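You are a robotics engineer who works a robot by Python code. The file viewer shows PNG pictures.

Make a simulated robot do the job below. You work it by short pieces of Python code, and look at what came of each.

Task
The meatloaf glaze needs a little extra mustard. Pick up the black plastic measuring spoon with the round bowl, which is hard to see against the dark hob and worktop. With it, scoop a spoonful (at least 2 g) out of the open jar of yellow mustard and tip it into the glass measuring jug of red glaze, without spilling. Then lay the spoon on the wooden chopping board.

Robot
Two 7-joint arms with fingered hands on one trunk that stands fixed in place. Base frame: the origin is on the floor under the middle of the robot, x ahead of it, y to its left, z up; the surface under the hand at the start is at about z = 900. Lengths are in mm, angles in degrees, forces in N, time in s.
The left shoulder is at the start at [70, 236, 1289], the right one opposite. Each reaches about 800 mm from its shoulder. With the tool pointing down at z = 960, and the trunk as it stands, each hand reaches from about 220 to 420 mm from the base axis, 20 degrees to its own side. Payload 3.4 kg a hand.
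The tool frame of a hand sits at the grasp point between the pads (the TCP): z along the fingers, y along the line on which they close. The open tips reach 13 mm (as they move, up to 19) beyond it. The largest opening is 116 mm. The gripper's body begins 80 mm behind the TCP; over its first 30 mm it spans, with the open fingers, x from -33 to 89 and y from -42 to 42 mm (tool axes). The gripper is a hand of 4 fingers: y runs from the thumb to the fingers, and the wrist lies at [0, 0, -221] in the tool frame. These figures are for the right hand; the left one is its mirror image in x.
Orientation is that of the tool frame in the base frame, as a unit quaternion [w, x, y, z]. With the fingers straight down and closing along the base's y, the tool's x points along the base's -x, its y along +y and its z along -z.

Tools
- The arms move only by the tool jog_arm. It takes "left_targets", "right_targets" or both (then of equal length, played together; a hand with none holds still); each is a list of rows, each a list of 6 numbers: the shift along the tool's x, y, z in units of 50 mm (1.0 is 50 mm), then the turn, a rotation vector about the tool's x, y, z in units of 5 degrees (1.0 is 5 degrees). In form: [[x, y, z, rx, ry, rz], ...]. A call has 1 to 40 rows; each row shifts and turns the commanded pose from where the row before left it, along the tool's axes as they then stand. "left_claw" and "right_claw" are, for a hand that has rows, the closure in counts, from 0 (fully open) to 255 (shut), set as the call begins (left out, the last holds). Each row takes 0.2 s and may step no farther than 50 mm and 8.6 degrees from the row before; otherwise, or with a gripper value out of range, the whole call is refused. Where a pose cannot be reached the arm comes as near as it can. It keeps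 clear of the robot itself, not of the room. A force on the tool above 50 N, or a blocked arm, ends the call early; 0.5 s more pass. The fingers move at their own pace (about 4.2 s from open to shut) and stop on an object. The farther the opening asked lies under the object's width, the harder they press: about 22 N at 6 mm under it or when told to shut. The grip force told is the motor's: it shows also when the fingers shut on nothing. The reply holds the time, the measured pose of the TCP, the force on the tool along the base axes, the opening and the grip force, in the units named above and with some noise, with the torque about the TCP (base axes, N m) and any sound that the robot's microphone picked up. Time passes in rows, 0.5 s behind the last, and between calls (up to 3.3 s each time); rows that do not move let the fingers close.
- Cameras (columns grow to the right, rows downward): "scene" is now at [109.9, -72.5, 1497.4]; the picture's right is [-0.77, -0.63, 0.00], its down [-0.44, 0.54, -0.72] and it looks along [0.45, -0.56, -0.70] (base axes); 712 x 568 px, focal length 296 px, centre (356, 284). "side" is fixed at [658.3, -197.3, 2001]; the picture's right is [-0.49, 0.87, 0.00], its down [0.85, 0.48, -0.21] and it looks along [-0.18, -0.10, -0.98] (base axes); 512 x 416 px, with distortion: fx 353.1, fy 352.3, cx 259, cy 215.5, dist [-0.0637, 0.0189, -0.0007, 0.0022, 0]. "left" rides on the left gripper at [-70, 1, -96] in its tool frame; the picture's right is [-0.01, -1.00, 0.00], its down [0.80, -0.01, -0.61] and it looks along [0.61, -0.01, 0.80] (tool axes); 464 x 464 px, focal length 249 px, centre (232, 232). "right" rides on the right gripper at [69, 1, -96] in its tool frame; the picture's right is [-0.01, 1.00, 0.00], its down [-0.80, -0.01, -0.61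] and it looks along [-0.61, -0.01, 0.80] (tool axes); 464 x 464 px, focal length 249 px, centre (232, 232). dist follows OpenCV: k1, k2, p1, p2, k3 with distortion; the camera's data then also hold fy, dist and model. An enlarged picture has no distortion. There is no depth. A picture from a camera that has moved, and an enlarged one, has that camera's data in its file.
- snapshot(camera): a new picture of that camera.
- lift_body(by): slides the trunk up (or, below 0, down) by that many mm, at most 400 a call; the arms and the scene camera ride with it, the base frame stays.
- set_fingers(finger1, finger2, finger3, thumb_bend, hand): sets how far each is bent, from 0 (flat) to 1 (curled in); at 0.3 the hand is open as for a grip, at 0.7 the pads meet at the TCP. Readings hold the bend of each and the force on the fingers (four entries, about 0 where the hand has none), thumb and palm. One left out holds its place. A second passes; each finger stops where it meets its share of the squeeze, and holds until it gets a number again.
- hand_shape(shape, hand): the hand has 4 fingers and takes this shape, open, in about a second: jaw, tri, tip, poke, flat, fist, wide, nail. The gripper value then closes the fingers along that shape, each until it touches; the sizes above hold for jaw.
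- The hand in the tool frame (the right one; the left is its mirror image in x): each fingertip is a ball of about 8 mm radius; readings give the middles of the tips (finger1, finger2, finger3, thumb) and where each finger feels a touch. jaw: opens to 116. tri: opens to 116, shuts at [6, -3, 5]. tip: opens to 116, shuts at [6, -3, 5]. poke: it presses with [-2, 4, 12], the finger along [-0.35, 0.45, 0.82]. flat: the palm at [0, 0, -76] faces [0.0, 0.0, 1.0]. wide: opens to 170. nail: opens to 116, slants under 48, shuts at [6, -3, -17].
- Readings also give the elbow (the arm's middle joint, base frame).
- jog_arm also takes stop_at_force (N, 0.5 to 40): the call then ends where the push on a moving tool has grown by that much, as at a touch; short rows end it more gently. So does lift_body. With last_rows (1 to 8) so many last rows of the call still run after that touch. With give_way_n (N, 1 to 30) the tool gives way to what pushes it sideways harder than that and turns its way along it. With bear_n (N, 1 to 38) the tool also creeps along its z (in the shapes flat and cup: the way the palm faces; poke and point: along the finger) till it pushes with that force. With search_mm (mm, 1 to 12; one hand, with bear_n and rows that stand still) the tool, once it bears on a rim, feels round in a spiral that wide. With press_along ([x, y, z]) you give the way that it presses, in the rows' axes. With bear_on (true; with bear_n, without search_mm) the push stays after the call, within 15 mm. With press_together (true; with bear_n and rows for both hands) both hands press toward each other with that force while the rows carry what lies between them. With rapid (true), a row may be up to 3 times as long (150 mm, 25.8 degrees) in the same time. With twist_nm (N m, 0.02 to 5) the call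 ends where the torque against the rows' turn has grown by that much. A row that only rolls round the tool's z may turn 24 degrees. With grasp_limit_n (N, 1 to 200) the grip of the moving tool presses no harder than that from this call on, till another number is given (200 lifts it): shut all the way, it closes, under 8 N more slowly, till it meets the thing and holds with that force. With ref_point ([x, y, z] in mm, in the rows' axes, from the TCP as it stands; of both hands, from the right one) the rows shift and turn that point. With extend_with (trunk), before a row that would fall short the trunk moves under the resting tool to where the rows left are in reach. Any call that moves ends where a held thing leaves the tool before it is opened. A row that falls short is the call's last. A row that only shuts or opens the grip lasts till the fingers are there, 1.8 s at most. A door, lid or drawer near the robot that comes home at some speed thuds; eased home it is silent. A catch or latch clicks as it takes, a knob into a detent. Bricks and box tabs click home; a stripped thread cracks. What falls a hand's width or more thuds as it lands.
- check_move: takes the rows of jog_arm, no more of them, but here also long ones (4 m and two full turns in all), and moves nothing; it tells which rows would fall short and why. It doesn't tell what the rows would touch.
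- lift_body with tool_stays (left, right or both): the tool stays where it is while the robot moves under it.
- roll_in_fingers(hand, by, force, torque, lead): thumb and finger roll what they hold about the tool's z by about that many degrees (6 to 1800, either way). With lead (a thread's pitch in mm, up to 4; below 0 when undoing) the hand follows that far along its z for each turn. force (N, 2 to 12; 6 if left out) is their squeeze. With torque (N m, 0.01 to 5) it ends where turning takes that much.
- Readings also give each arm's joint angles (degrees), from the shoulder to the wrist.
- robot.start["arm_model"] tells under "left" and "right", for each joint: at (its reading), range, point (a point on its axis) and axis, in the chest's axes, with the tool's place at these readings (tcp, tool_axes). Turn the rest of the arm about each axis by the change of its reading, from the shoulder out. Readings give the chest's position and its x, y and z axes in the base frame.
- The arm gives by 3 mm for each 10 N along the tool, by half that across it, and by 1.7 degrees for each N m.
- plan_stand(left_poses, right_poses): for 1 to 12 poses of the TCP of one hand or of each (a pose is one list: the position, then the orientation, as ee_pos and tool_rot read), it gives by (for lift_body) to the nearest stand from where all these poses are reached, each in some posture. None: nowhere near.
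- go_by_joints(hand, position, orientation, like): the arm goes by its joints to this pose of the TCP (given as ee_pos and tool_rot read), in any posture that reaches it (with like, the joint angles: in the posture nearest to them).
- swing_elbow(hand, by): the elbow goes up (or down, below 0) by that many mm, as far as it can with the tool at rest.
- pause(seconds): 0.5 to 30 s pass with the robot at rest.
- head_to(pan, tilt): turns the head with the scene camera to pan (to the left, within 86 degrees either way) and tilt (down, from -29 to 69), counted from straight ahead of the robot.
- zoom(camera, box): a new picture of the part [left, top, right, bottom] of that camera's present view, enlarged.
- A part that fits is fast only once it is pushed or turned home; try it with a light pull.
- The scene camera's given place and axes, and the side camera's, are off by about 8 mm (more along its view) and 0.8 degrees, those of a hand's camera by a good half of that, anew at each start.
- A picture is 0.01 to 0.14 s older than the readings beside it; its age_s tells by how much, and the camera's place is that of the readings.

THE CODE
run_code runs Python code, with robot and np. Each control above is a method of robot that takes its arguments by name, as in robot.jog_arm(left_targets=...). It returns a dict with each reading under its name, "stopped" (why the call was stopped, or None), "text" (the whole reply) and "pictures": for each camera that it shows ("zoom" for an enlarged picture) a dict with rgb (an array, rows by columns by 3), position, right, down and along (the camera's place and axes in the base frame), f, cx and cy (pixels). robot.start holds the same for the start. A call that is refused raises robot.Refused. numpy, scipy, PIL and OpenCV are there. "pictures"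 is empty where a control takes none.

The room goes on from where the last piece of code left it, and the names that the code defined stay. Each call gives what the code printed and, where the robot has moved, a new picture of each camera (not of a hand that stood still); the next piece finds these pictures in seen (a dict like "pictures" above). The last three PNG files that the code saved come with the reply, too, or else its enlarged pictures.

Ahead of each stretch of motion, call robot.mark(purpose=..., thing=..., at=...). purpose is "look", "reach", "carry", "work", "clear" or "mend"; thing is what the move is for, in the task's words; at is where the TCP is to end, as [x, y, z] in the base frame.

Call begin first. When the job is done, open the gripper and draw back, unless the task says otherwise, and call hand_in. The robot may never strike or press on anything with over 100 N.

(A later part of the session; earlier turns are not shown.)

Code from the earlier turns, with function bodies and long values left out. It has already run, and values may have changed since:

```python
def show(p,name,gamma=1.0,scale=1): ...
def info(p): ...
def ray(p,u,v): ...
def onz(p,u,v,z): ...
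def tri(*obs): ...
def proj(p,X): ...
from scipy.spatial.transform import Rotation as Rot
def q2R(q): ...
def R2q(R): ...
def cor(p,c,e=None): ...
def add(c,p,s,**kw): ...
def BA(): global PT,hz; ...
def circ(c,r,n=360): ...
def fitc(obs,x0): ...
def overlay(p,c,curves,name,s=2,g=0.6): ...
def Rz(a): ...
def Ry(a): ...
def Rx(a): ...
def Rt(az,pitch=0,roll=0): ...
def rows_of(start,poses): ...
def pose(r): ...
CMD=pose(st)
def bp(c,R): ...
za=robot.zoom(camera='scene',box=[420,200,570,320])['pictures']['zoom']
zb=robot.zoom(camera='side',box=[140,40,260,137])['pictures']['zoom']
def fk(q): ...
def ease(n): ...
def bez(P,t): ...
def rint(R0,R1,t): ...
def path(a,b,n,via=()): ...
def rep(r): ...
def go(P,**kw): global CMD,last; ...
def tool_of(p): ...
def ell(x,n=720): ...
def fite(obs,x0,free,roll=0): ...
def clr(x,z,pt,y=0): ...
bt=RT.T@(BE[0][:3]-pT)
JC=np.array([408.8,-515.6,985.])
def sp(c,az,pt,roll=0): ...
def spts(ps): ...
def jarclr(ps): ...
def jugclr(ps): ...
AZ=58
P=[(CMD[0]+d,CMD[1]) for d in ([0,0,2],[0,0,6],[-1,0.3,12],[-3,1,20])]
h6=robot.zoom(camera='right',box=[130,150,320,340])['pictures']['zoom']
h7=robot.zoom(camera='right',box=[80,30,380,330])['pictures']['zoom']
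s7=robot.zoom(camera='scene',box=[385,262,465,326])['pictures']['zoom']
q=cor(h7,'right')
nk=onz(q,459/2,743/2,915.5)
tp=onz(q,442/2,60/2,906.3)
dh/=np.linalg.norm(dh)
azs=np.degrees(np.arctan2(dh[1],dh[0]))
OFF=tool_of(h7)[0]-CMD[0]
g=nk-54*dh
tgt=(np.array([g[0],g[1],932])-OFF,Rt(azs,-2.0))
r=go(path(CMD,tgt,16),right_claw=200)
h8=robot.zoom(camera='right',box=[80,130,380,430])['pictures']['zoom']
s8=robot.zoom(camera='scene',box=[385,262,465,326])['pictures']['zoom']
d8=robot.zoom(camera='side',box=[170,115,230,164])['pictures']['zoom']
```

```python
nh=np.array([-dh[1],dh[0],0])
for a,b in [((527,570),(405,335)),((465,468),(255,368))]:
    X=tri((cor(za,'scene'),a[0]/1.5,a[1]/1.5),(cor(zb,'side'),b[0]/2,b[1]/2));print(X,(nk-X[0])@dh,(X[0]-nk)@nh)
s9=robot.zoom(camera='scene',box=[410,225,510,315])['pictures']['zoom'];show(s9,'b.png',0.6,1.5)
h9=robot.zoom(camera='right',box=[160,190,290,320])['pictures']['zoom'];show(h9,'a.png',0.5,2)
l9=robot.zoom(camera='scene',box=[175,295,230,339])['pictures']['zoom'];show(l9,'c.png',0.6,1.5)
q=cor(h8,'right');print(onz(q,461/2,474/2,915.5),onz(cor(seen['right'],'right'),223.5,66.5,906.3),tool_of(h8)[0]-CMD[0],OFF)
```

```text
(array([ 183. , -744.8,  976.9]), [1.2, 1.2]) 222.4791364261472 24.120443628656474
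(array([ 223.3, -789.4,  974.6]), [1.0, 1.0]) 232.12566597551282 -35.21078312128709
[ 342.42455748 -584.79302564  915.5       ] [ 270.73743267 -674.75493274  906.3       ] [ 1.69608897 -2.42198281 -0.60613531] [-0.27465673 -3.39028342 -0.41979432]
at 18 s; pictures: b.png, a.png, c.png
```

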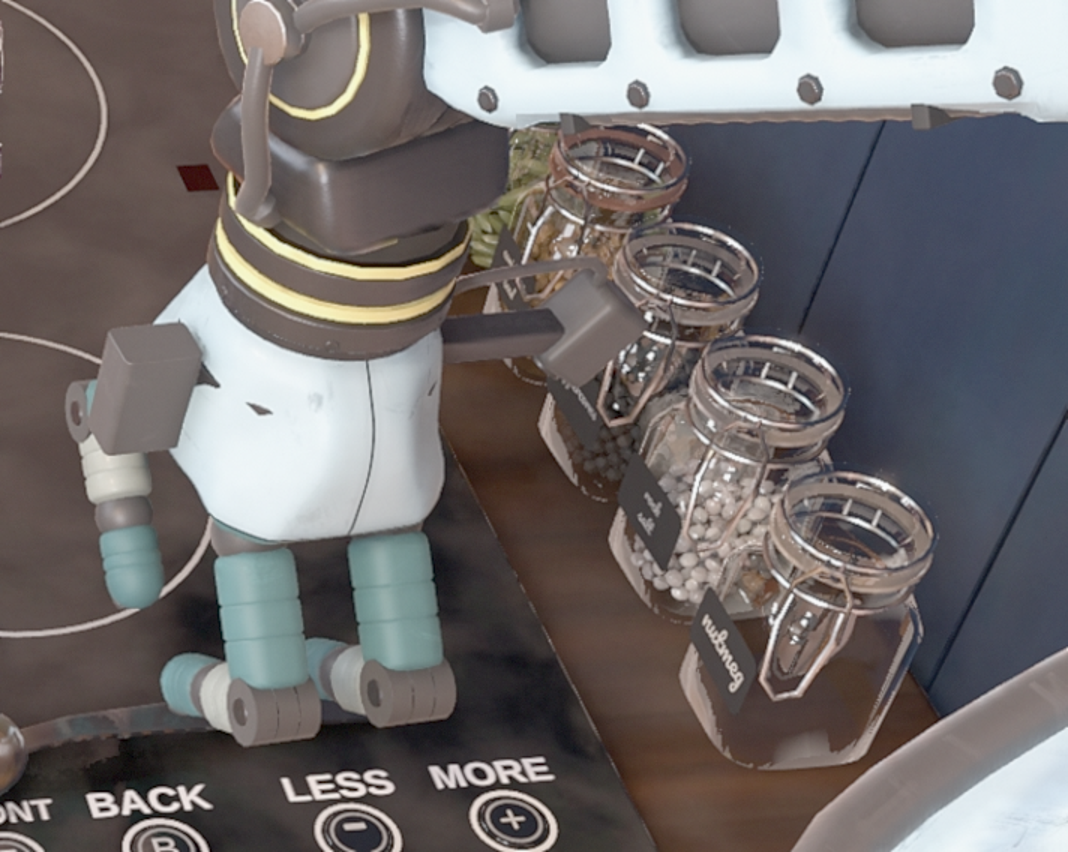

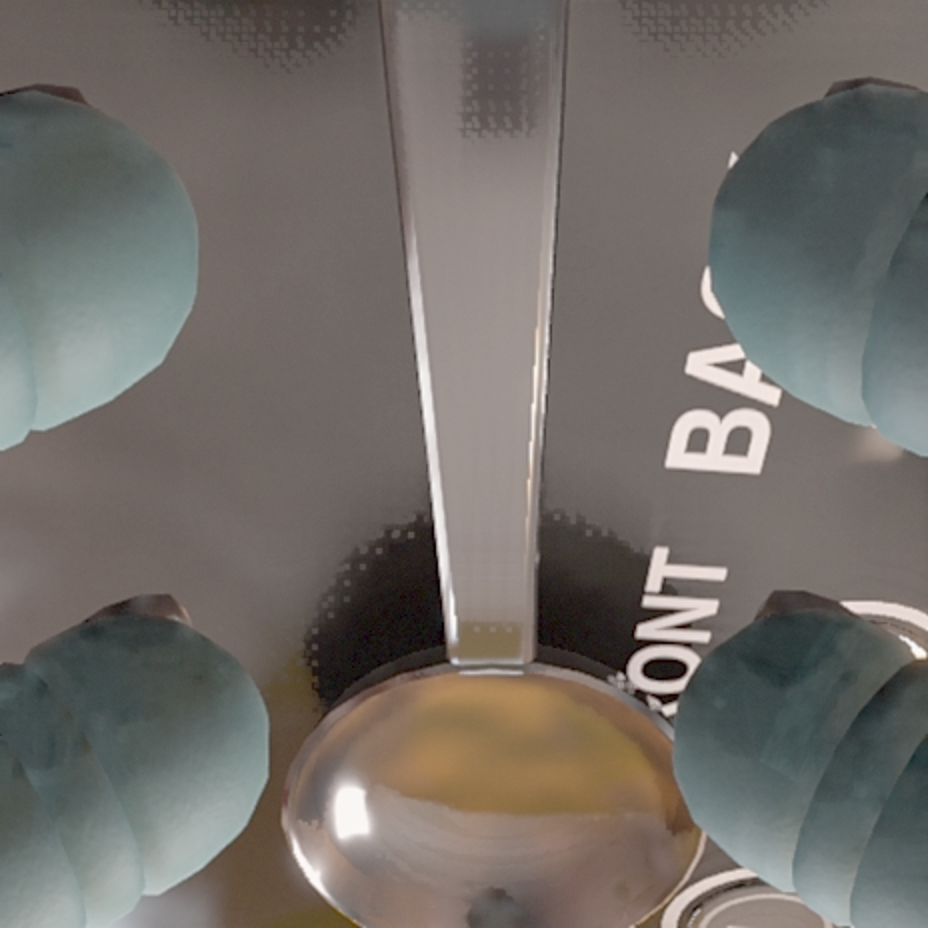

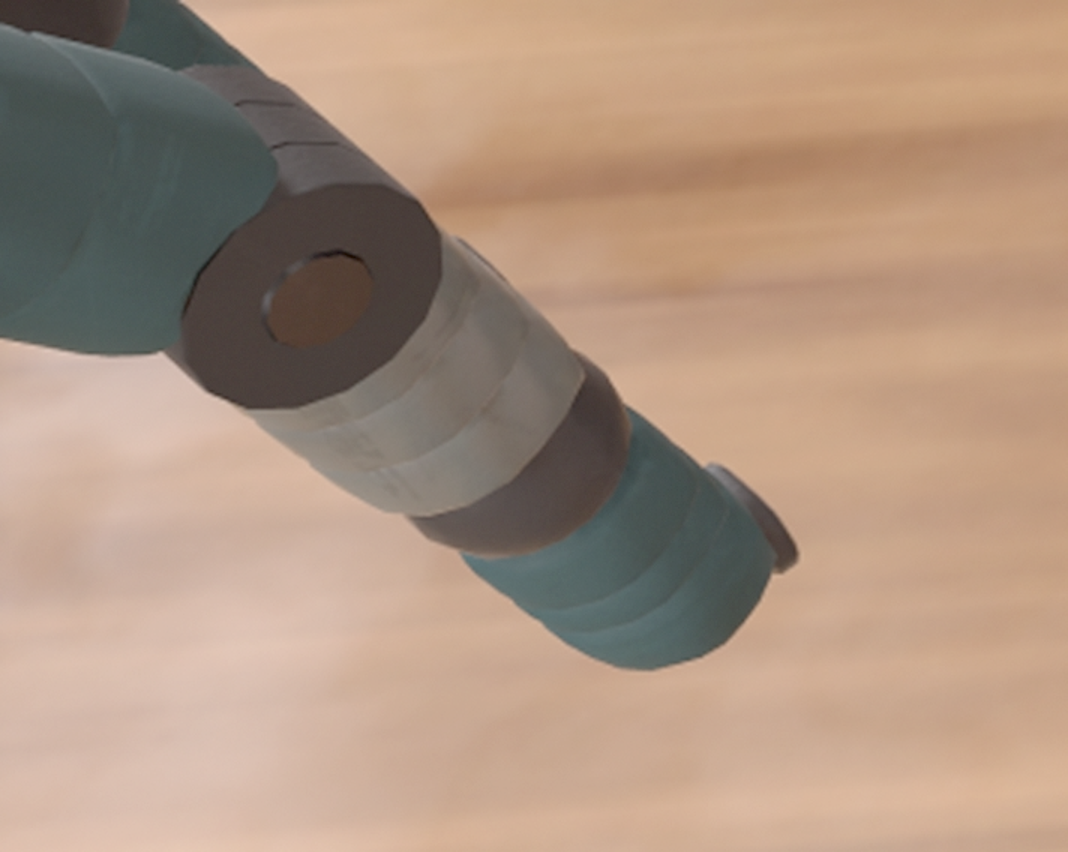

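```python
nk=onz(cor(h8,'right'),461/2,474/2,915.5);OFF=tool_of(h8)[0]-CMD[0]
Rg=Rt(51.4,-6)
g=nk-70*dh
a=np.array([g[0],g[1],0])-Rg@[0,0,-17];a[2]=902.5;a=a-OFF
P=[(bez([CMD[0],[a[0],a[1],922],a],t),rint(CMD[1],Rg,min(1,t*1.3))) for t in [.12,.26,.4,.54,.68,.8,.9,.96,1]]
P+=[(a-[0,0,dz],Rg) for dz in (0.8,1.5,2.1,2.6,3.1,3.6)]
r=go(P,stop_at_force=2.5)
h4=robot.zoom(camera='right',box=[120,160,330,370])['pictures']['zoom'];show(h4,'a.png',0.5,2)
s4=robot.zoom(camera='scene',box=[385,270,460,326])['pictures']['zoom'];show(s4,'b.png',0.5,1.5)
print(tool_of(h4)[0],g)
```

```text
stopped None t 21.4 pos [ 296.9 -636.6  900. ] err [-1.2 -1.   0.5] [ 0.22 -0.    0.11]
time_s: 21.4
right_ee_pos: [296.9, -636.6, 900.0]
right_tool_rot: [0.048, -0.432, 0.9, 0.021]
right_force: [-0.3, -0.9, 0.5]
right_torque: [-0.03, 0.01, 0.0]
right_grip_width: 24.4
right_grasp_force: 0.1
right_shape: nail
right_bend: [0.66, 0.66, 0.66, 0.48]
right_finger forces: [0.1, 0.1, 0.0, 0.0, 0.9, 0.1]
right_fingertips: [[18.8, 20.4, -16.8], [-19.4, 20.1, -17.9], [-18.9, -20.3, -18.3], [18.8, -20.6, -16.1]]
right_touch: [-, -, -, [23.4, -18.1, -8.2]]
right_joint angles: [34.1, 96.7, -75.2, 74.4, -63.0, 51.7, 6.0]
right_elbow: [76.1, -512.6, 1296.5]
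right joints allow a turn about the tool's z of: [160.0, -170.0]
trunk travel left (down, up): [-796.0, 144.0]
chest position: [3.0, -3.6, 1289.1]
chest axes: [[1.0, 0.0, -0.0022], [0.0, 1.0, 0.0024], [0.0022, -0.0024, 1.0]]
head pan, tilt: [-50.8, 43.9]
[ 299.05295451 -638.64086638  899.08008759] [ 298.69128963 -639.45015037  915.5       ]
at 21 s; pictures: scene, right, side, a.png, b.png
```

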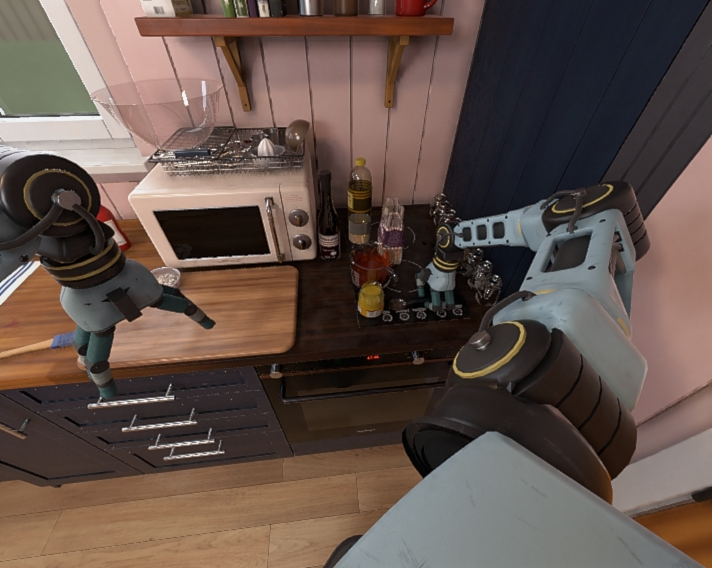

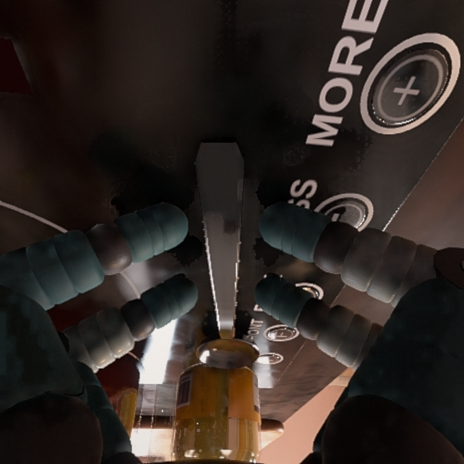

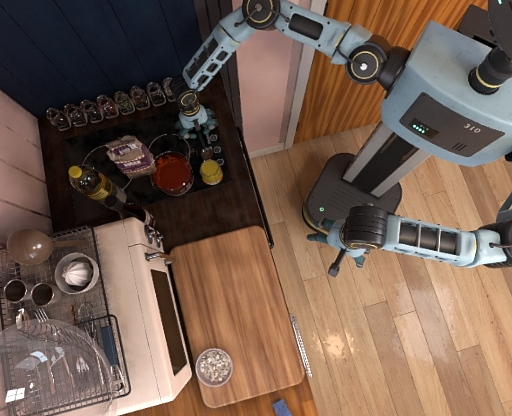

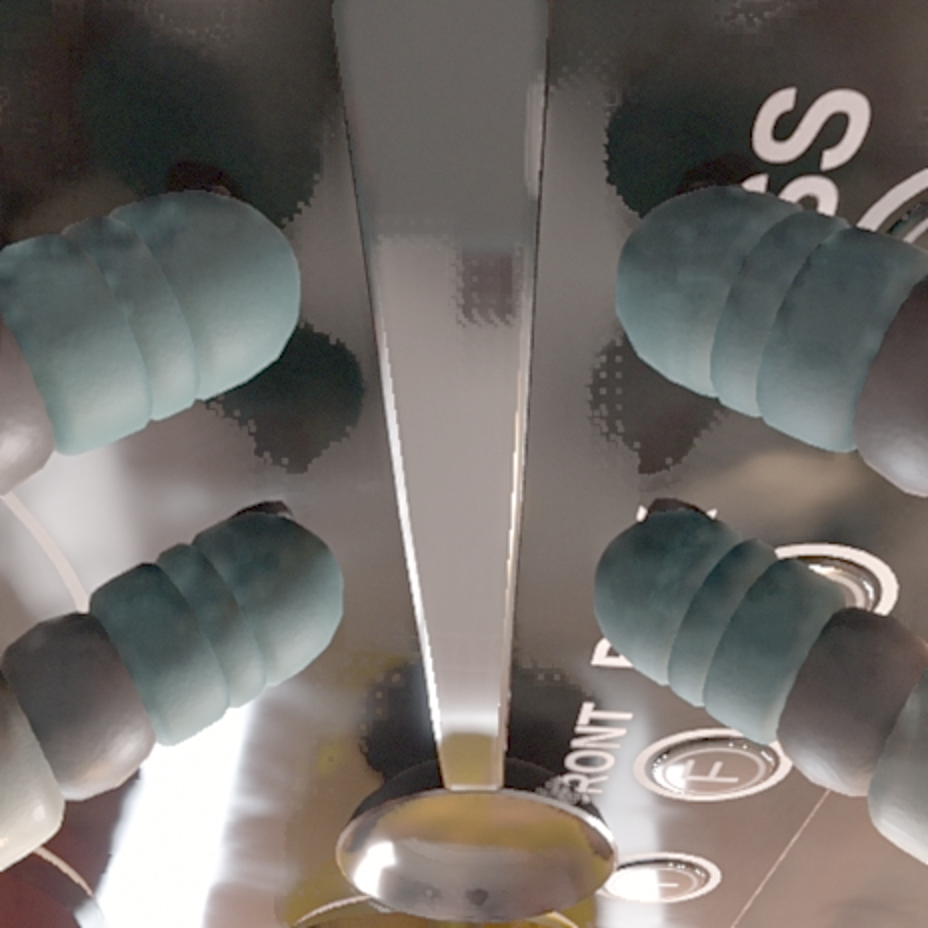

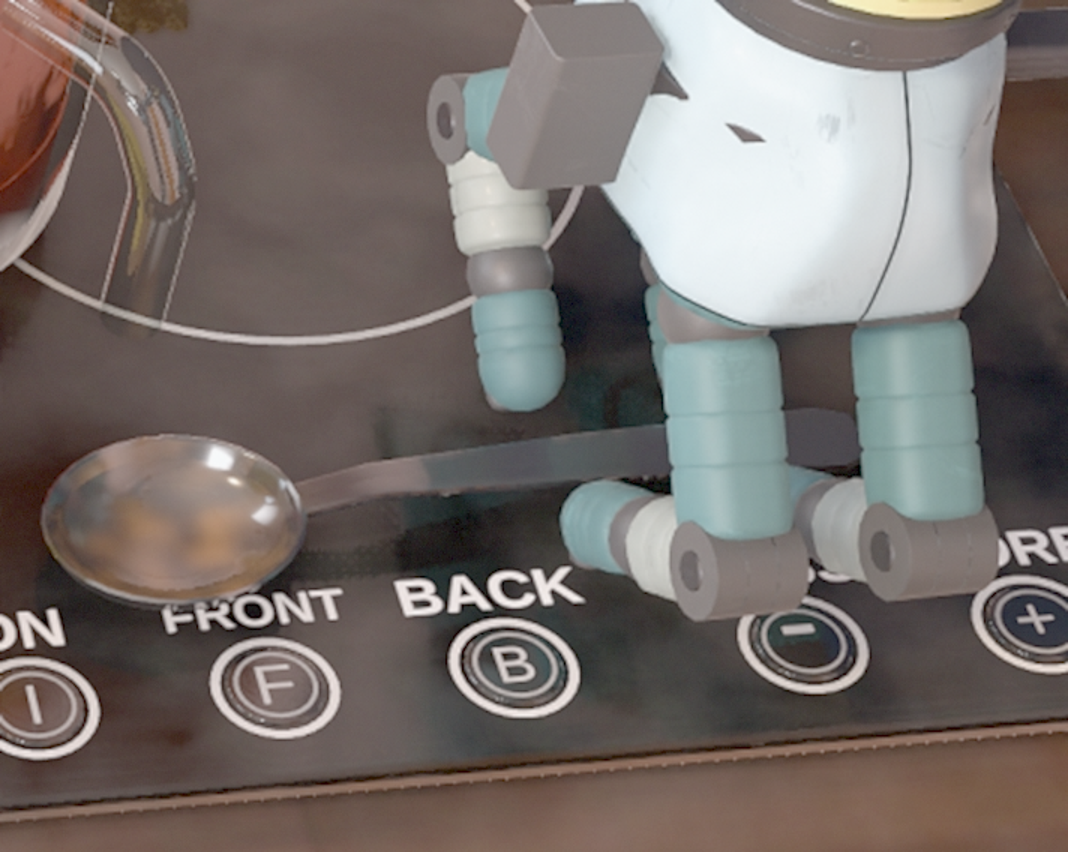

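```python
piv=np.array([23,0,-8.]);Rg=Rt(51.4,-4)
p=CMD[0]+CMD[1]@piv-Rg@piv-0.4*nh
r=go([(p,Rg)]*3,bear_n=4)
r=go([CMD]*5,right_claw=255,grasp_limit_n=12,bear_n=4)
h5=robot.zoom(camera='right',box=[120,160,330,370])['pictures']['zoom'];show(h5,'a.png',0.5,2)
s5=robot.zoom(camera='scene',box=[385,270,460,326])['pictures']['zoom'];show(s5,'b.png',0.5,1.5)
```

```text
stopped None t 22.4 pos [ 298.  -636.6  899.4] err [-0.3 -0.5  0.7] [ 0.04 -0.05  0.06]
time_s: 22.4
right_ee_pos: [298.0, -636.6, 899.4]
right_tool_rot: [0.032, -0.433, 0.901, 0.015]
right_force: [-1.4, 0.4, 2.6]
right_mean force: [-0.2, -0.05, 2.38]
right_torque: [-0.05, 0.06, -0.01]
right_grip_width: 25.7
right_grasp_force: 0.1
right_shape: nail
right_bend: [0.66, 0.66, 0.66, 0.48]
right_finger forces: [1.7, 0.0, 0.1, 0.0, 0.7, 0.0]
right_fingertips: [[19.8, 19.7, -18.5], [-19.4, 20.1, -17.9], [-18.9, -20.3, -18.3], [18.9, -21.0, -17.2]]
right_touch: [[23.3, 19.0, -8.5], -, -, [23.2, -19.6, -8.0]]
right_joint angles: [33.9, 96.1, -74.3, 74.8, -66.6, 52.4, 9.0]
right_elbow: [75.4, -510.7, 1296.1]
right joints allow a turn about the tool's z of: [160.0, -180.0]
trunk travel left (down, up): [-796.0, 144.0]
chest position: [2.8, -3.1, 1289.1]
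chest axes: [[1.0, 0.0, -0.002], [0.0, 1.0, 0.0021], [0.002, -0.0021, 1.0]]
head pan, tilt: [-50.8, 43.9]
stopped None t 24.5 pos [ 297.2 -636.7  899.1] err [-1.1 -0.6  0.4] [ 0.09 -0.16  0.01]
time_s: 24.5
right_ee_pos: [297.2, -636.7, 899.1]
right_tool_rot: [0.033, -0.433, 0.9, 0.015]
right_force: [-0.6, -0.4, 5.7]
right_mean force: [-0.38, 0.04, 5.99]
right_torque: [0.05, -0.05, -0.01]
right_grip_width: 9.6
right_grasp_force: 5.2
right_shape: nail
right_bend: [0.74, 0.75, 0.74, 0.48]
right_finger forces: [0.2, 3.8, 4.3, 0.0, 0.9, 0.0]
right_fingertips: [[19.4, 10.5, -20.1], [-18.8, 9.1, -20.0], [-18.7, -9.6, -19.2], [18.5, -12.5, -19.0]]
right_touch: [-, [-17.0, 6.4, -14.0], [-16.4, -5.7, -12.8], [18.0, -6.7, -12.6]]
right_joint angles: [33.9, 96.2, -74.2, 74.7, -66.3, 52.4, 8.7]
right_elbow: [75.4, -510.7, 1296.1]
right joints allow a turn about the tool's z of: [160.0, -180.0]
trunk travel left (down, up): [-796.0, 144.0]
chest position: [3.0, -1.7, 1288.7]
chest axes: [[1.0, 0.0, -0.0018], [0.0, 1.0, 0.0018], [0.0018, -0.0018, 1.0]]
head pan, tilt: [-50.8, 43.9]
at 24 s; pictures: scene, right, side, a.png, b.png
```

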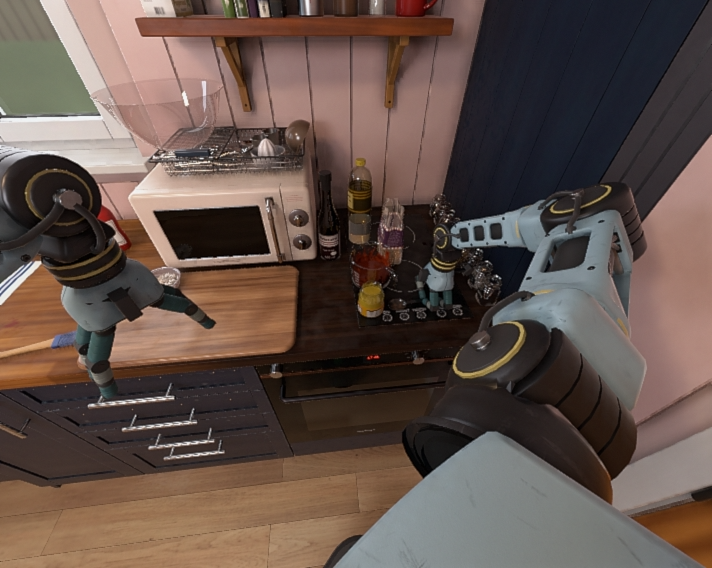

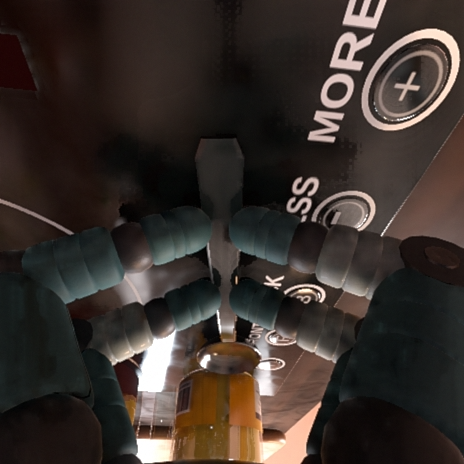

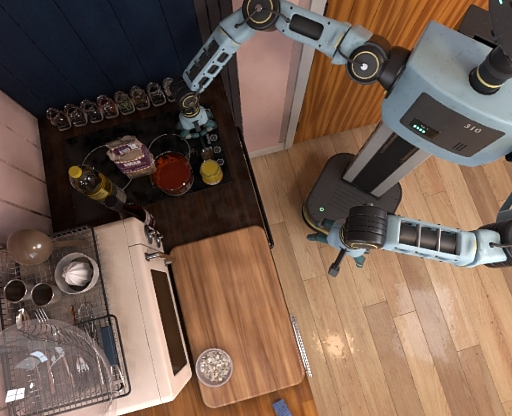

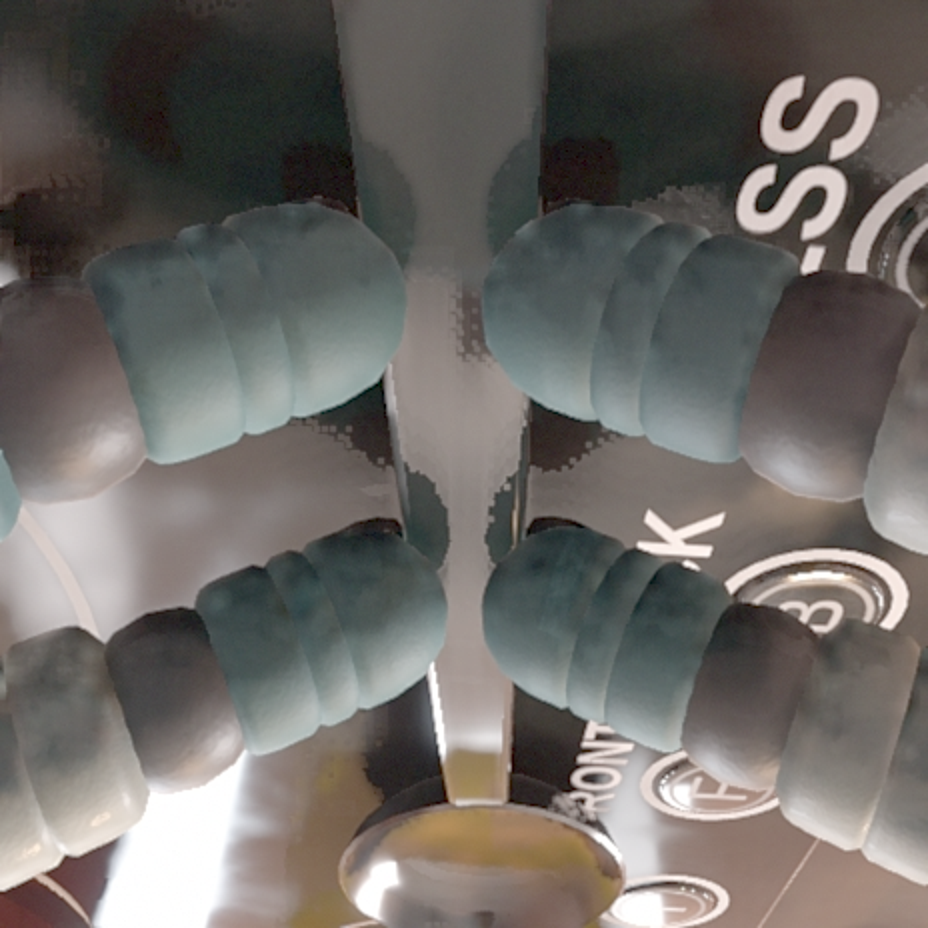

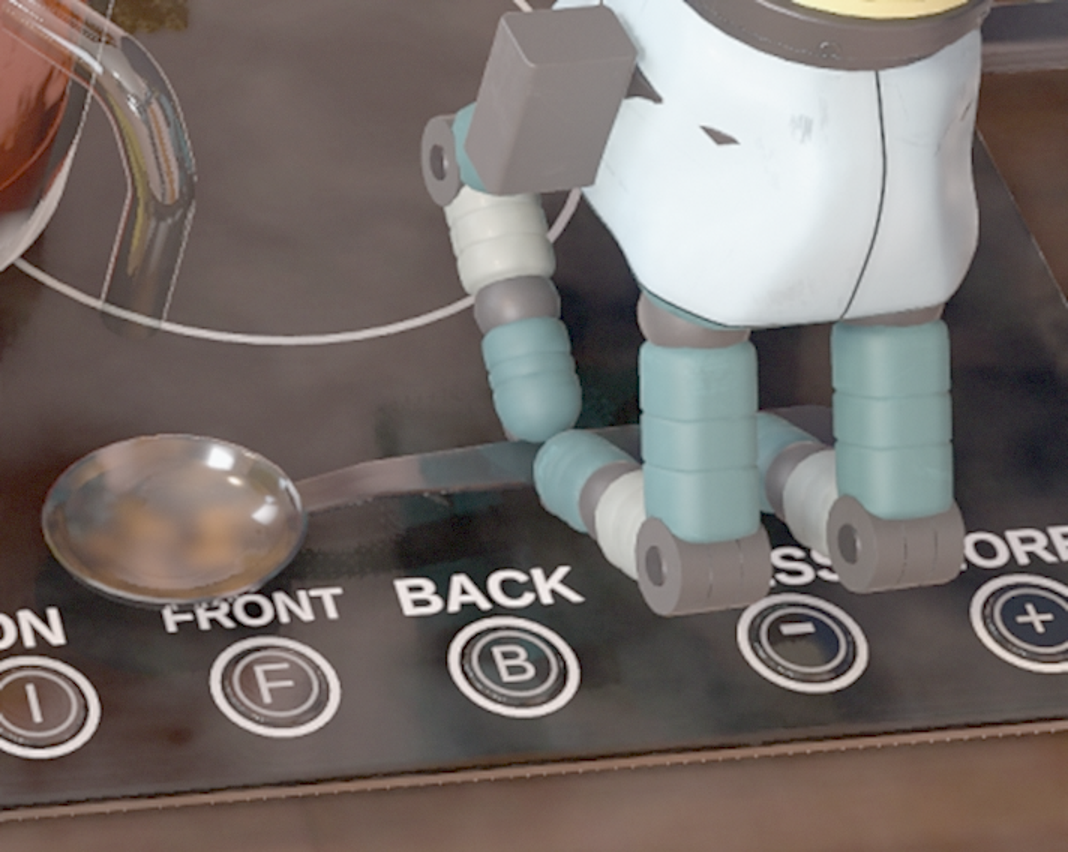

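```python
def rep(r):
    p,R=pose(r)
    print('stopped',r['stopped'],'t',r['time_s'],'pos',p,'err',(p-CMD[0]).round(1),np.degrees(Rot.from_matrix(CMD[1].T@R).as_rotvec()).round(2))
    print('\n'.join(l for l in r['text'].split('\n') if not l.startswith(('left','time','right_ee','right_tool','chest axes','head','trunk','right_shape','right joints'))))
r=robot.pause(seconds=0.5);rep(r)
h5=robot.zoom(camera='right',box=[170,195,285,310])['pictures']['zoom'];show(h5,'a.png',0.45,2)
d5=robot.zoom(camera='side',box=[180,120,220,152])['pictures']['zoom'];show(d5,'b.png',0.6,2)
```

```text
stopped None t 25.0 pos [ 297.2 -636.6  899.2] err [-1.1 -0.5  0.5] [ 0.14 -0.26  0.01]
right_force: [1.0, -0.6, 5.8]
right_mean force: [0.03, -1.23, 5.41]
right_torque: [0.1, -0.02, -0.1]
right_grip_width: 9.7
right_grasp_force: 5.1
right_bend: [0.74, 0.75, 0.74, 0.48]
right_finger forces: [0.4, 3.2, 4.4, 0.0, 0.9, 0.0]
right_fingertips: [[19.4, 10.5, -20.1], [-18.8, 9.1, -20.0], [-18.7, -9.6, -19.2], [18.5, -12.5, -19.0]]
right_touch: [-, [-17.7, 6.0, -13.6], [-16.3, -5.4, -12.8], [18.7, -6.9, -12.7]]
right_joint angles: [33.9, 96.2, -74.2, 74.8, -66.3, 52.4, 8.7]
right_elbow: [74.0, -509.5, 1295.3]
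chest position: [3.1, -1.8, 1288.7]
at 25 s; pictures: scene, side, a.png, b.png
```

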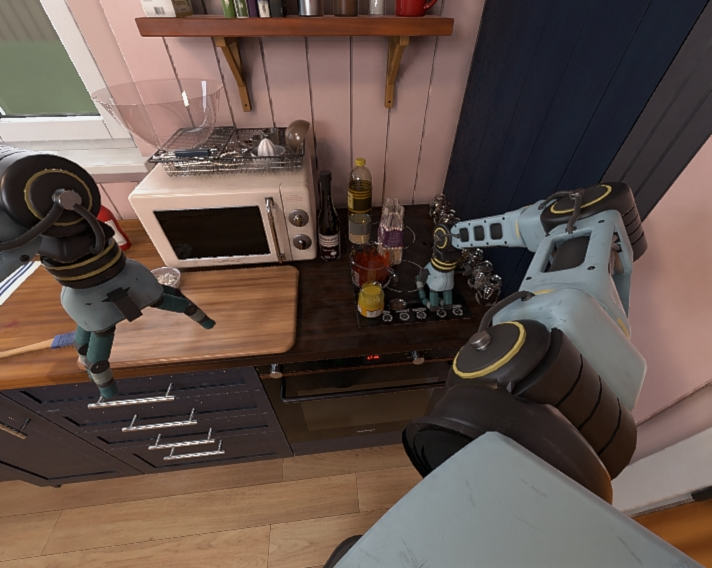

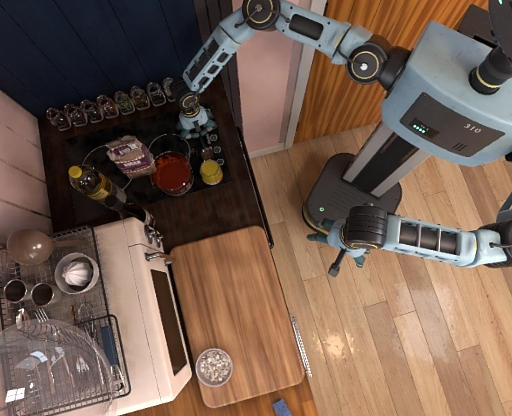

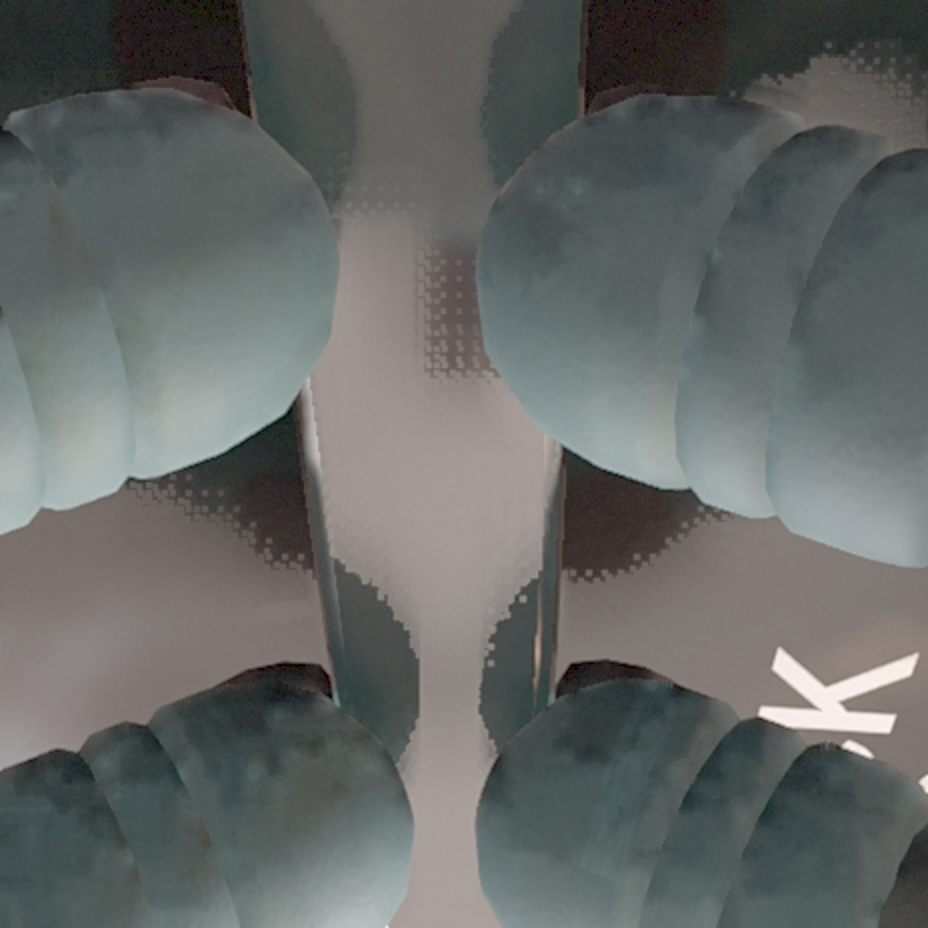

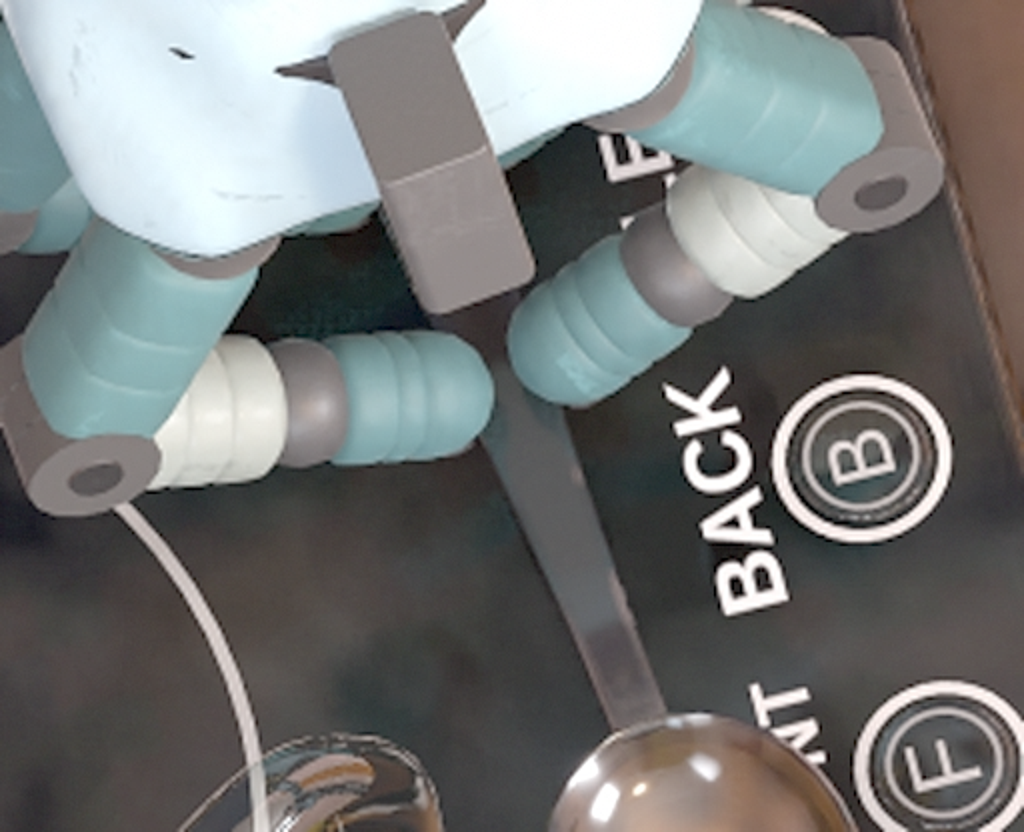

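```python
piv=np.array([-19,0,-13.]);Rg=Rt(51.4,-5.5)
p=CMD[0]+CMD[1]@piv-Rg@piv+[0,0,0.4]
r=go([(p,Rg)]*4,right_claw=255,grasp_limit_n=25)
h5=robot.zoom(camera='right',box=[170,195,285,310])['pictures']['zoom'];show(h5,'a.png',0.45,2)
```

```text
stopped None t 25.9 pos [ 297.4 -636.5  899.3] err [-1.1 -0.7  0.7] [ 0.48  0.01 -0.01]
right_force: [0.3, 0.0, 5.0]
right_mean force: [0.33, -0.13, 5.84]
right_torque: [-0.01, 0.04, -0.01]
right_grip_width: 9.6
right_grasp_force: 4.0
right_bend: [0.74, 0.75, 0.74, 0.48]
right_finger forces: [2.4, 1.6, 2.4, 0.1, 1.7, 0.0]
right_fingertips: [[19.4, 10.5, -20.1], [-18.8, 9.1, -20.0], [-18.7, -9.6, -19.2], [18.5, -12.5, -19.0]]
right_touch: [[19.2, 5.9, -13.0], [-18.1, 5.4, -13.4], [-16.8, -6.3, -12.5], [19.1, -7.4, -13.4]]
right_joint angles: [33.9, 96.4, -74.8, 74.3, -63.9, 51.7, 6.9]
right_elbow: [74.0, -509.5, 1295.3]
chest position: [3.0, -1.5, 1288.8]
at 26 s; pictures: scene, side, a.png
```

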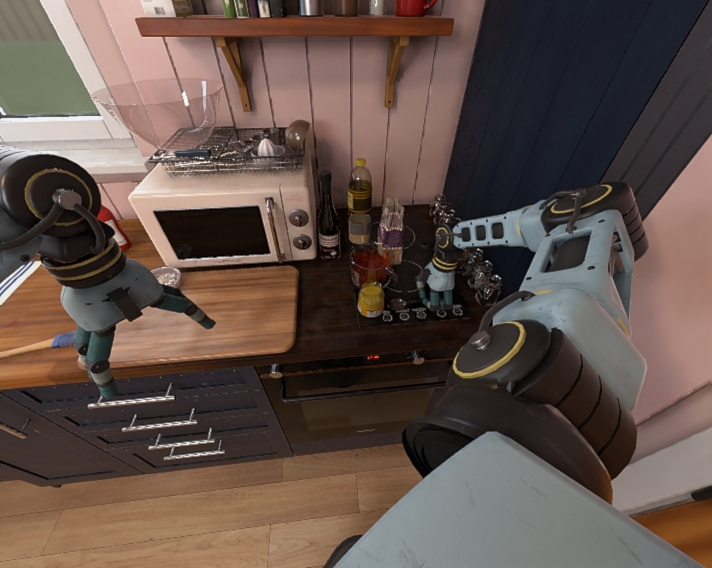

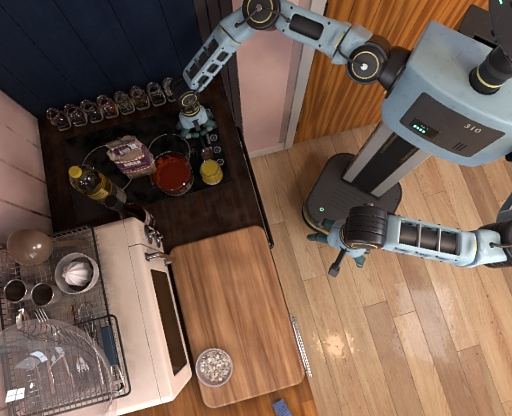

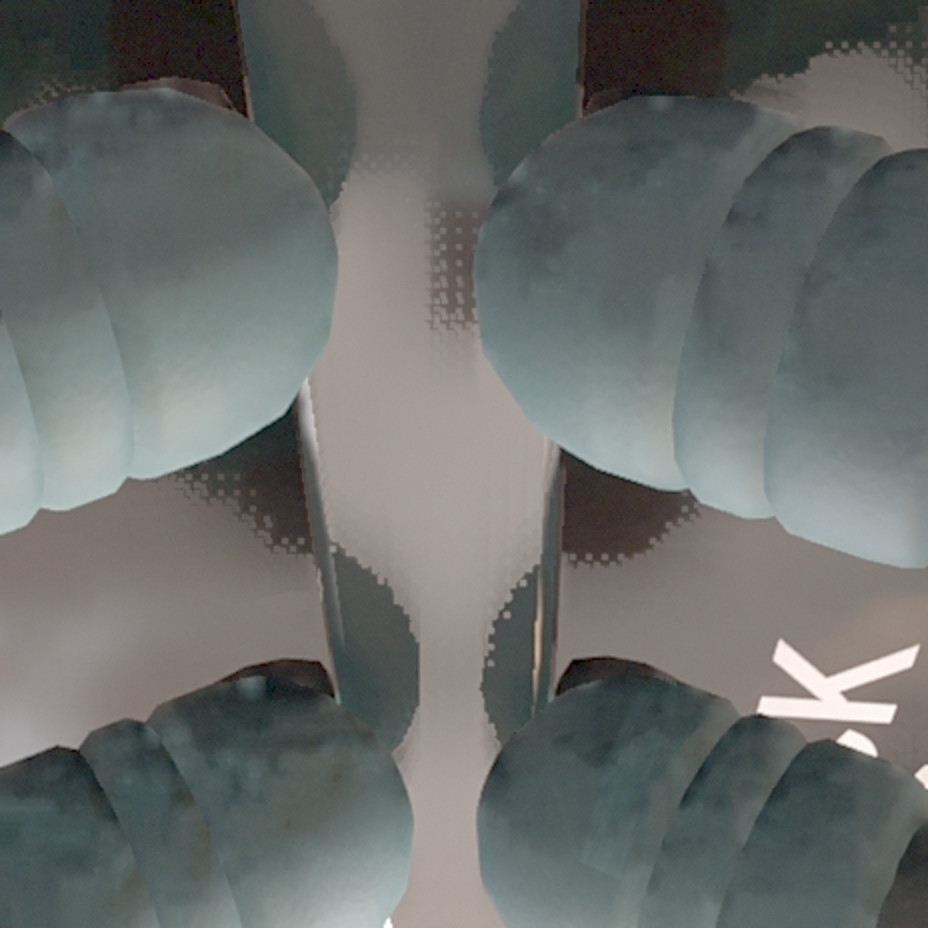

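```python
r=go([(CMD[0]+[0,0,dz],CMD[1]) for dz in (1,2.5,4.5,7)])
h5=robot.zoom(camera='right',box=[120,130,340,380])['pictures']['zoom'];show(h5,'a.png',0.45,2)
s5=robot.zoom(camera='scene',box=[385,270,460,326])['pictures']['zoom'];show(s5,'b.png',0.5,1.5)
```

```text
stopped None t 27.4 pos [ 298.  -636.7  905.1] err [-0.5 -0.9 -0.5] [ 0.38 -0.04 -0.  ]
right_force: [-0.1, 0.2, -0.7]
right_torque: [-0.05, -0.01, 0.02]
right_grip_width: 5.9
right_grasp_force: 11.2
right_bend: [0.74, 0.75, 0.74, 0.48]
right_finger forces: [6.2, 5.9, 6.0, 0.0, 6.5, 0.0]
right_fingertips: [[19.3, 10.2, -19.1], [-19.4, 8.5, -18.2], [-18.7, -8.0, -17.3], [18.8, -11.1, -18.0]]
right_touch: [[22.1, 5.5, -10.0], [-14.8, 6.0, -10.6], [-14.2, -6.2, -10.3], [22.5, -6.8, -10.4]]
right_joint angles: [34.0, 97.2, -74.3, 75.1, -64.0, 52.4, 7.1]
right_elbow: [72.5, -510.7, 1299.5]
chest position: [2.0, -4.2, 1289.2]
at 27 s; pictures: scene, right, side, a.png, b.png
```

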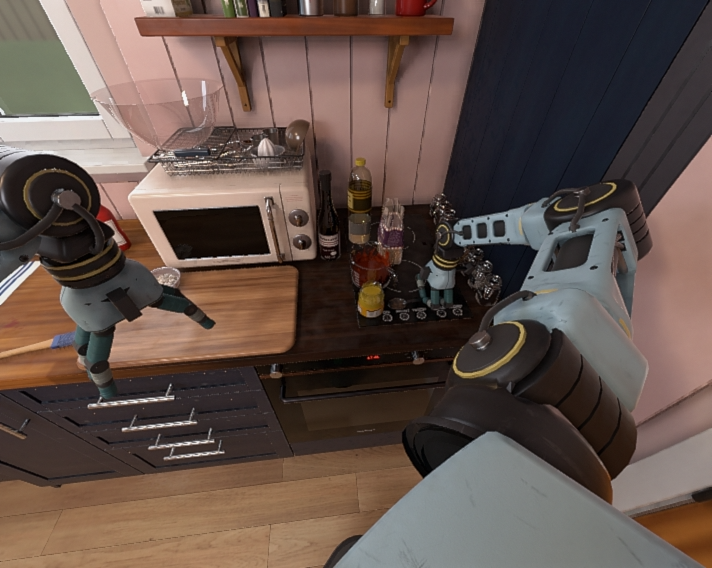

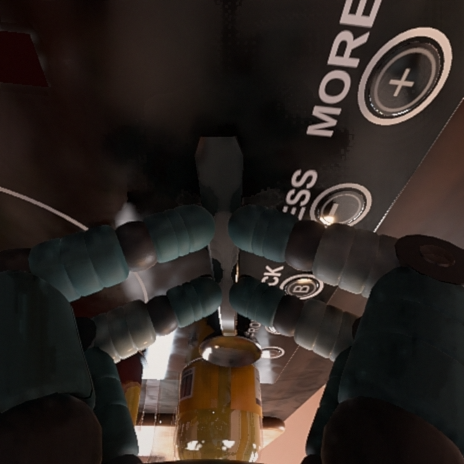

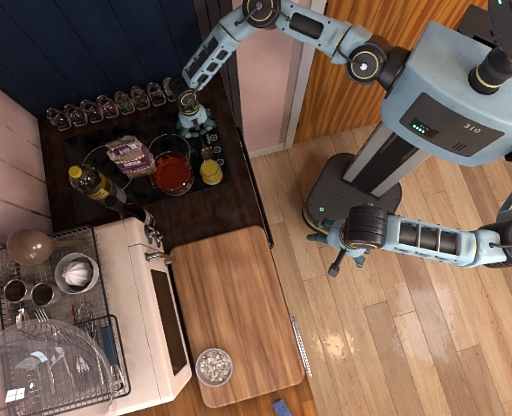

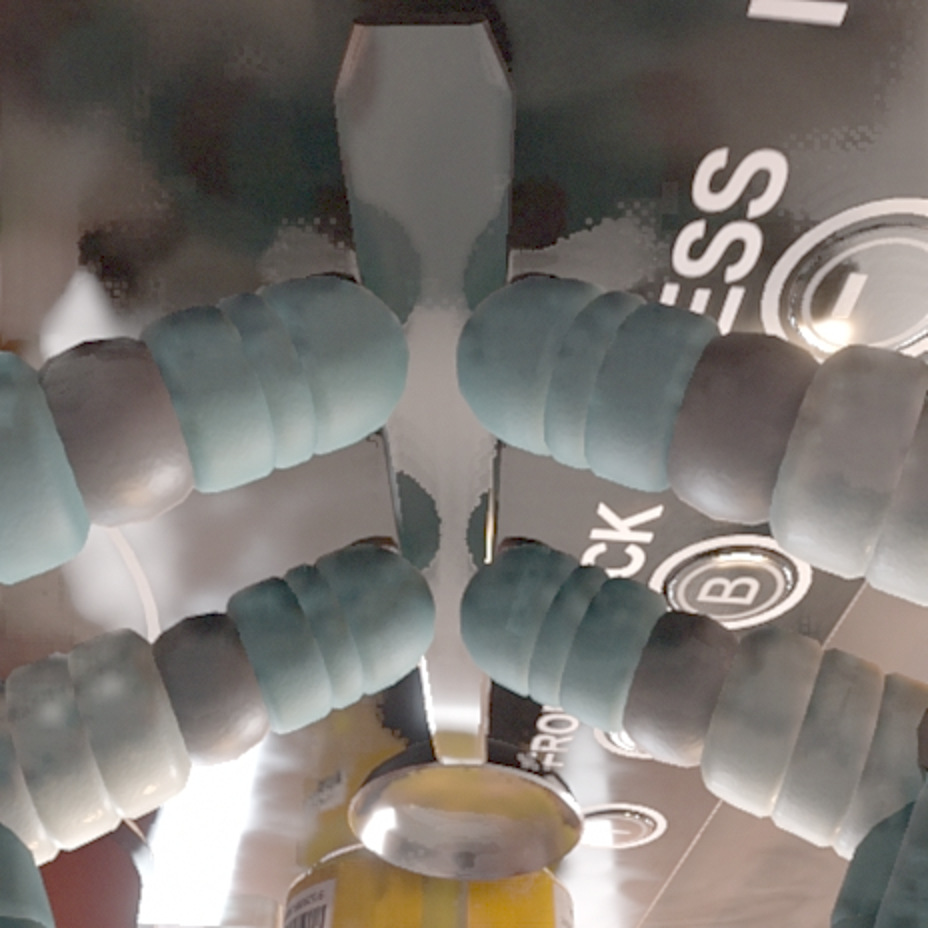

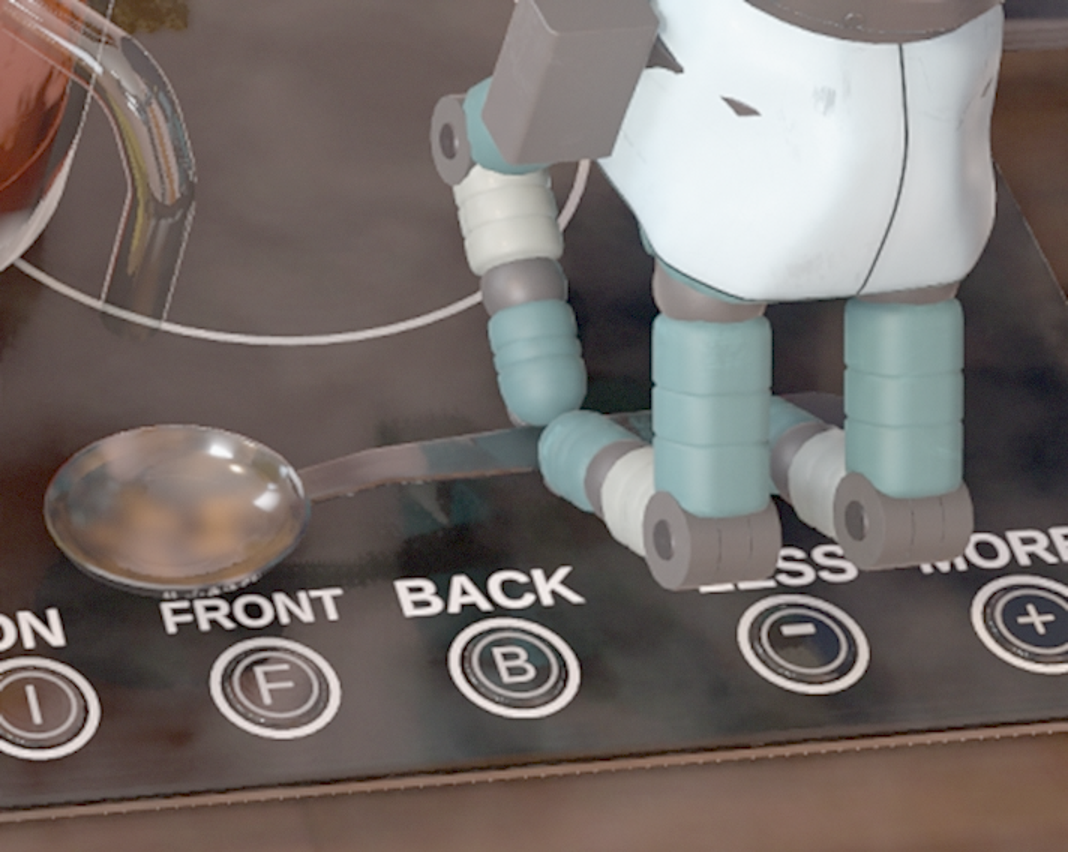

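```python
ha=robot.zoom(camera='right',box=[170,265,290,385])['pictures']['zoom'];show(ha,'a.png',0.5,2)
robot.mark(purpose='carry',thing='black plastic measuring spoon',at=[380,-560,1095])
r=go(path(CMD,(CMD[0]+[-2,0.5,14],CMD[1]),6))
hb_=robot.zoom(camera='right',box=[170,265,290,385])['pictures']['zoom'];show(hb_,'b.png',0.5,2)
s5=robot.zoom(camera='scene',box=[385,270,460,326])['pictures']['zoom'];show(s5,'c.png',0.5,1.5)
```

```text
stopped None t 29.1 pos [ 295.1 -637.4  919.9] err [-1.4 -2.1  0.3] [ 0.38 -0.04 -0.  ]
right_force: [-0.5, -0.1, 0.8]
right_torque: [0.0, 0.0, 0.01]
right_grip_width: 5.4
right_grasp_force: 22.0
right_bend: [0.74, 0.75, 0.75, 0.48]
right_finger forces: [15.9, 15.4, 15.3, 0.0, 15.7, 0.1]
right_fingertips: [[19.4, 10.1, -18.1], [-19.4, 8.5, -18.2], [-18.7, -8.0, -17.3], [19.1, -10.7, -18.4]]
right_touch: [[22.1, 6.8, -9.5], [-13.4, 5.9, -9.8], [-13.3, -6.1, -10.1], [23.2, -6.5, -9.6]]
right_joint angles: [34.3, 99.5, -73.7, 77.3, -64.0, 53.2, 7.6]
right_elbow: [66.3, -511.3, 1311.3]
chest position: [2.0, -4.2, 1289.2]
at 29 s; pictures: scene, right, side, a.png, b.png, c.png
```

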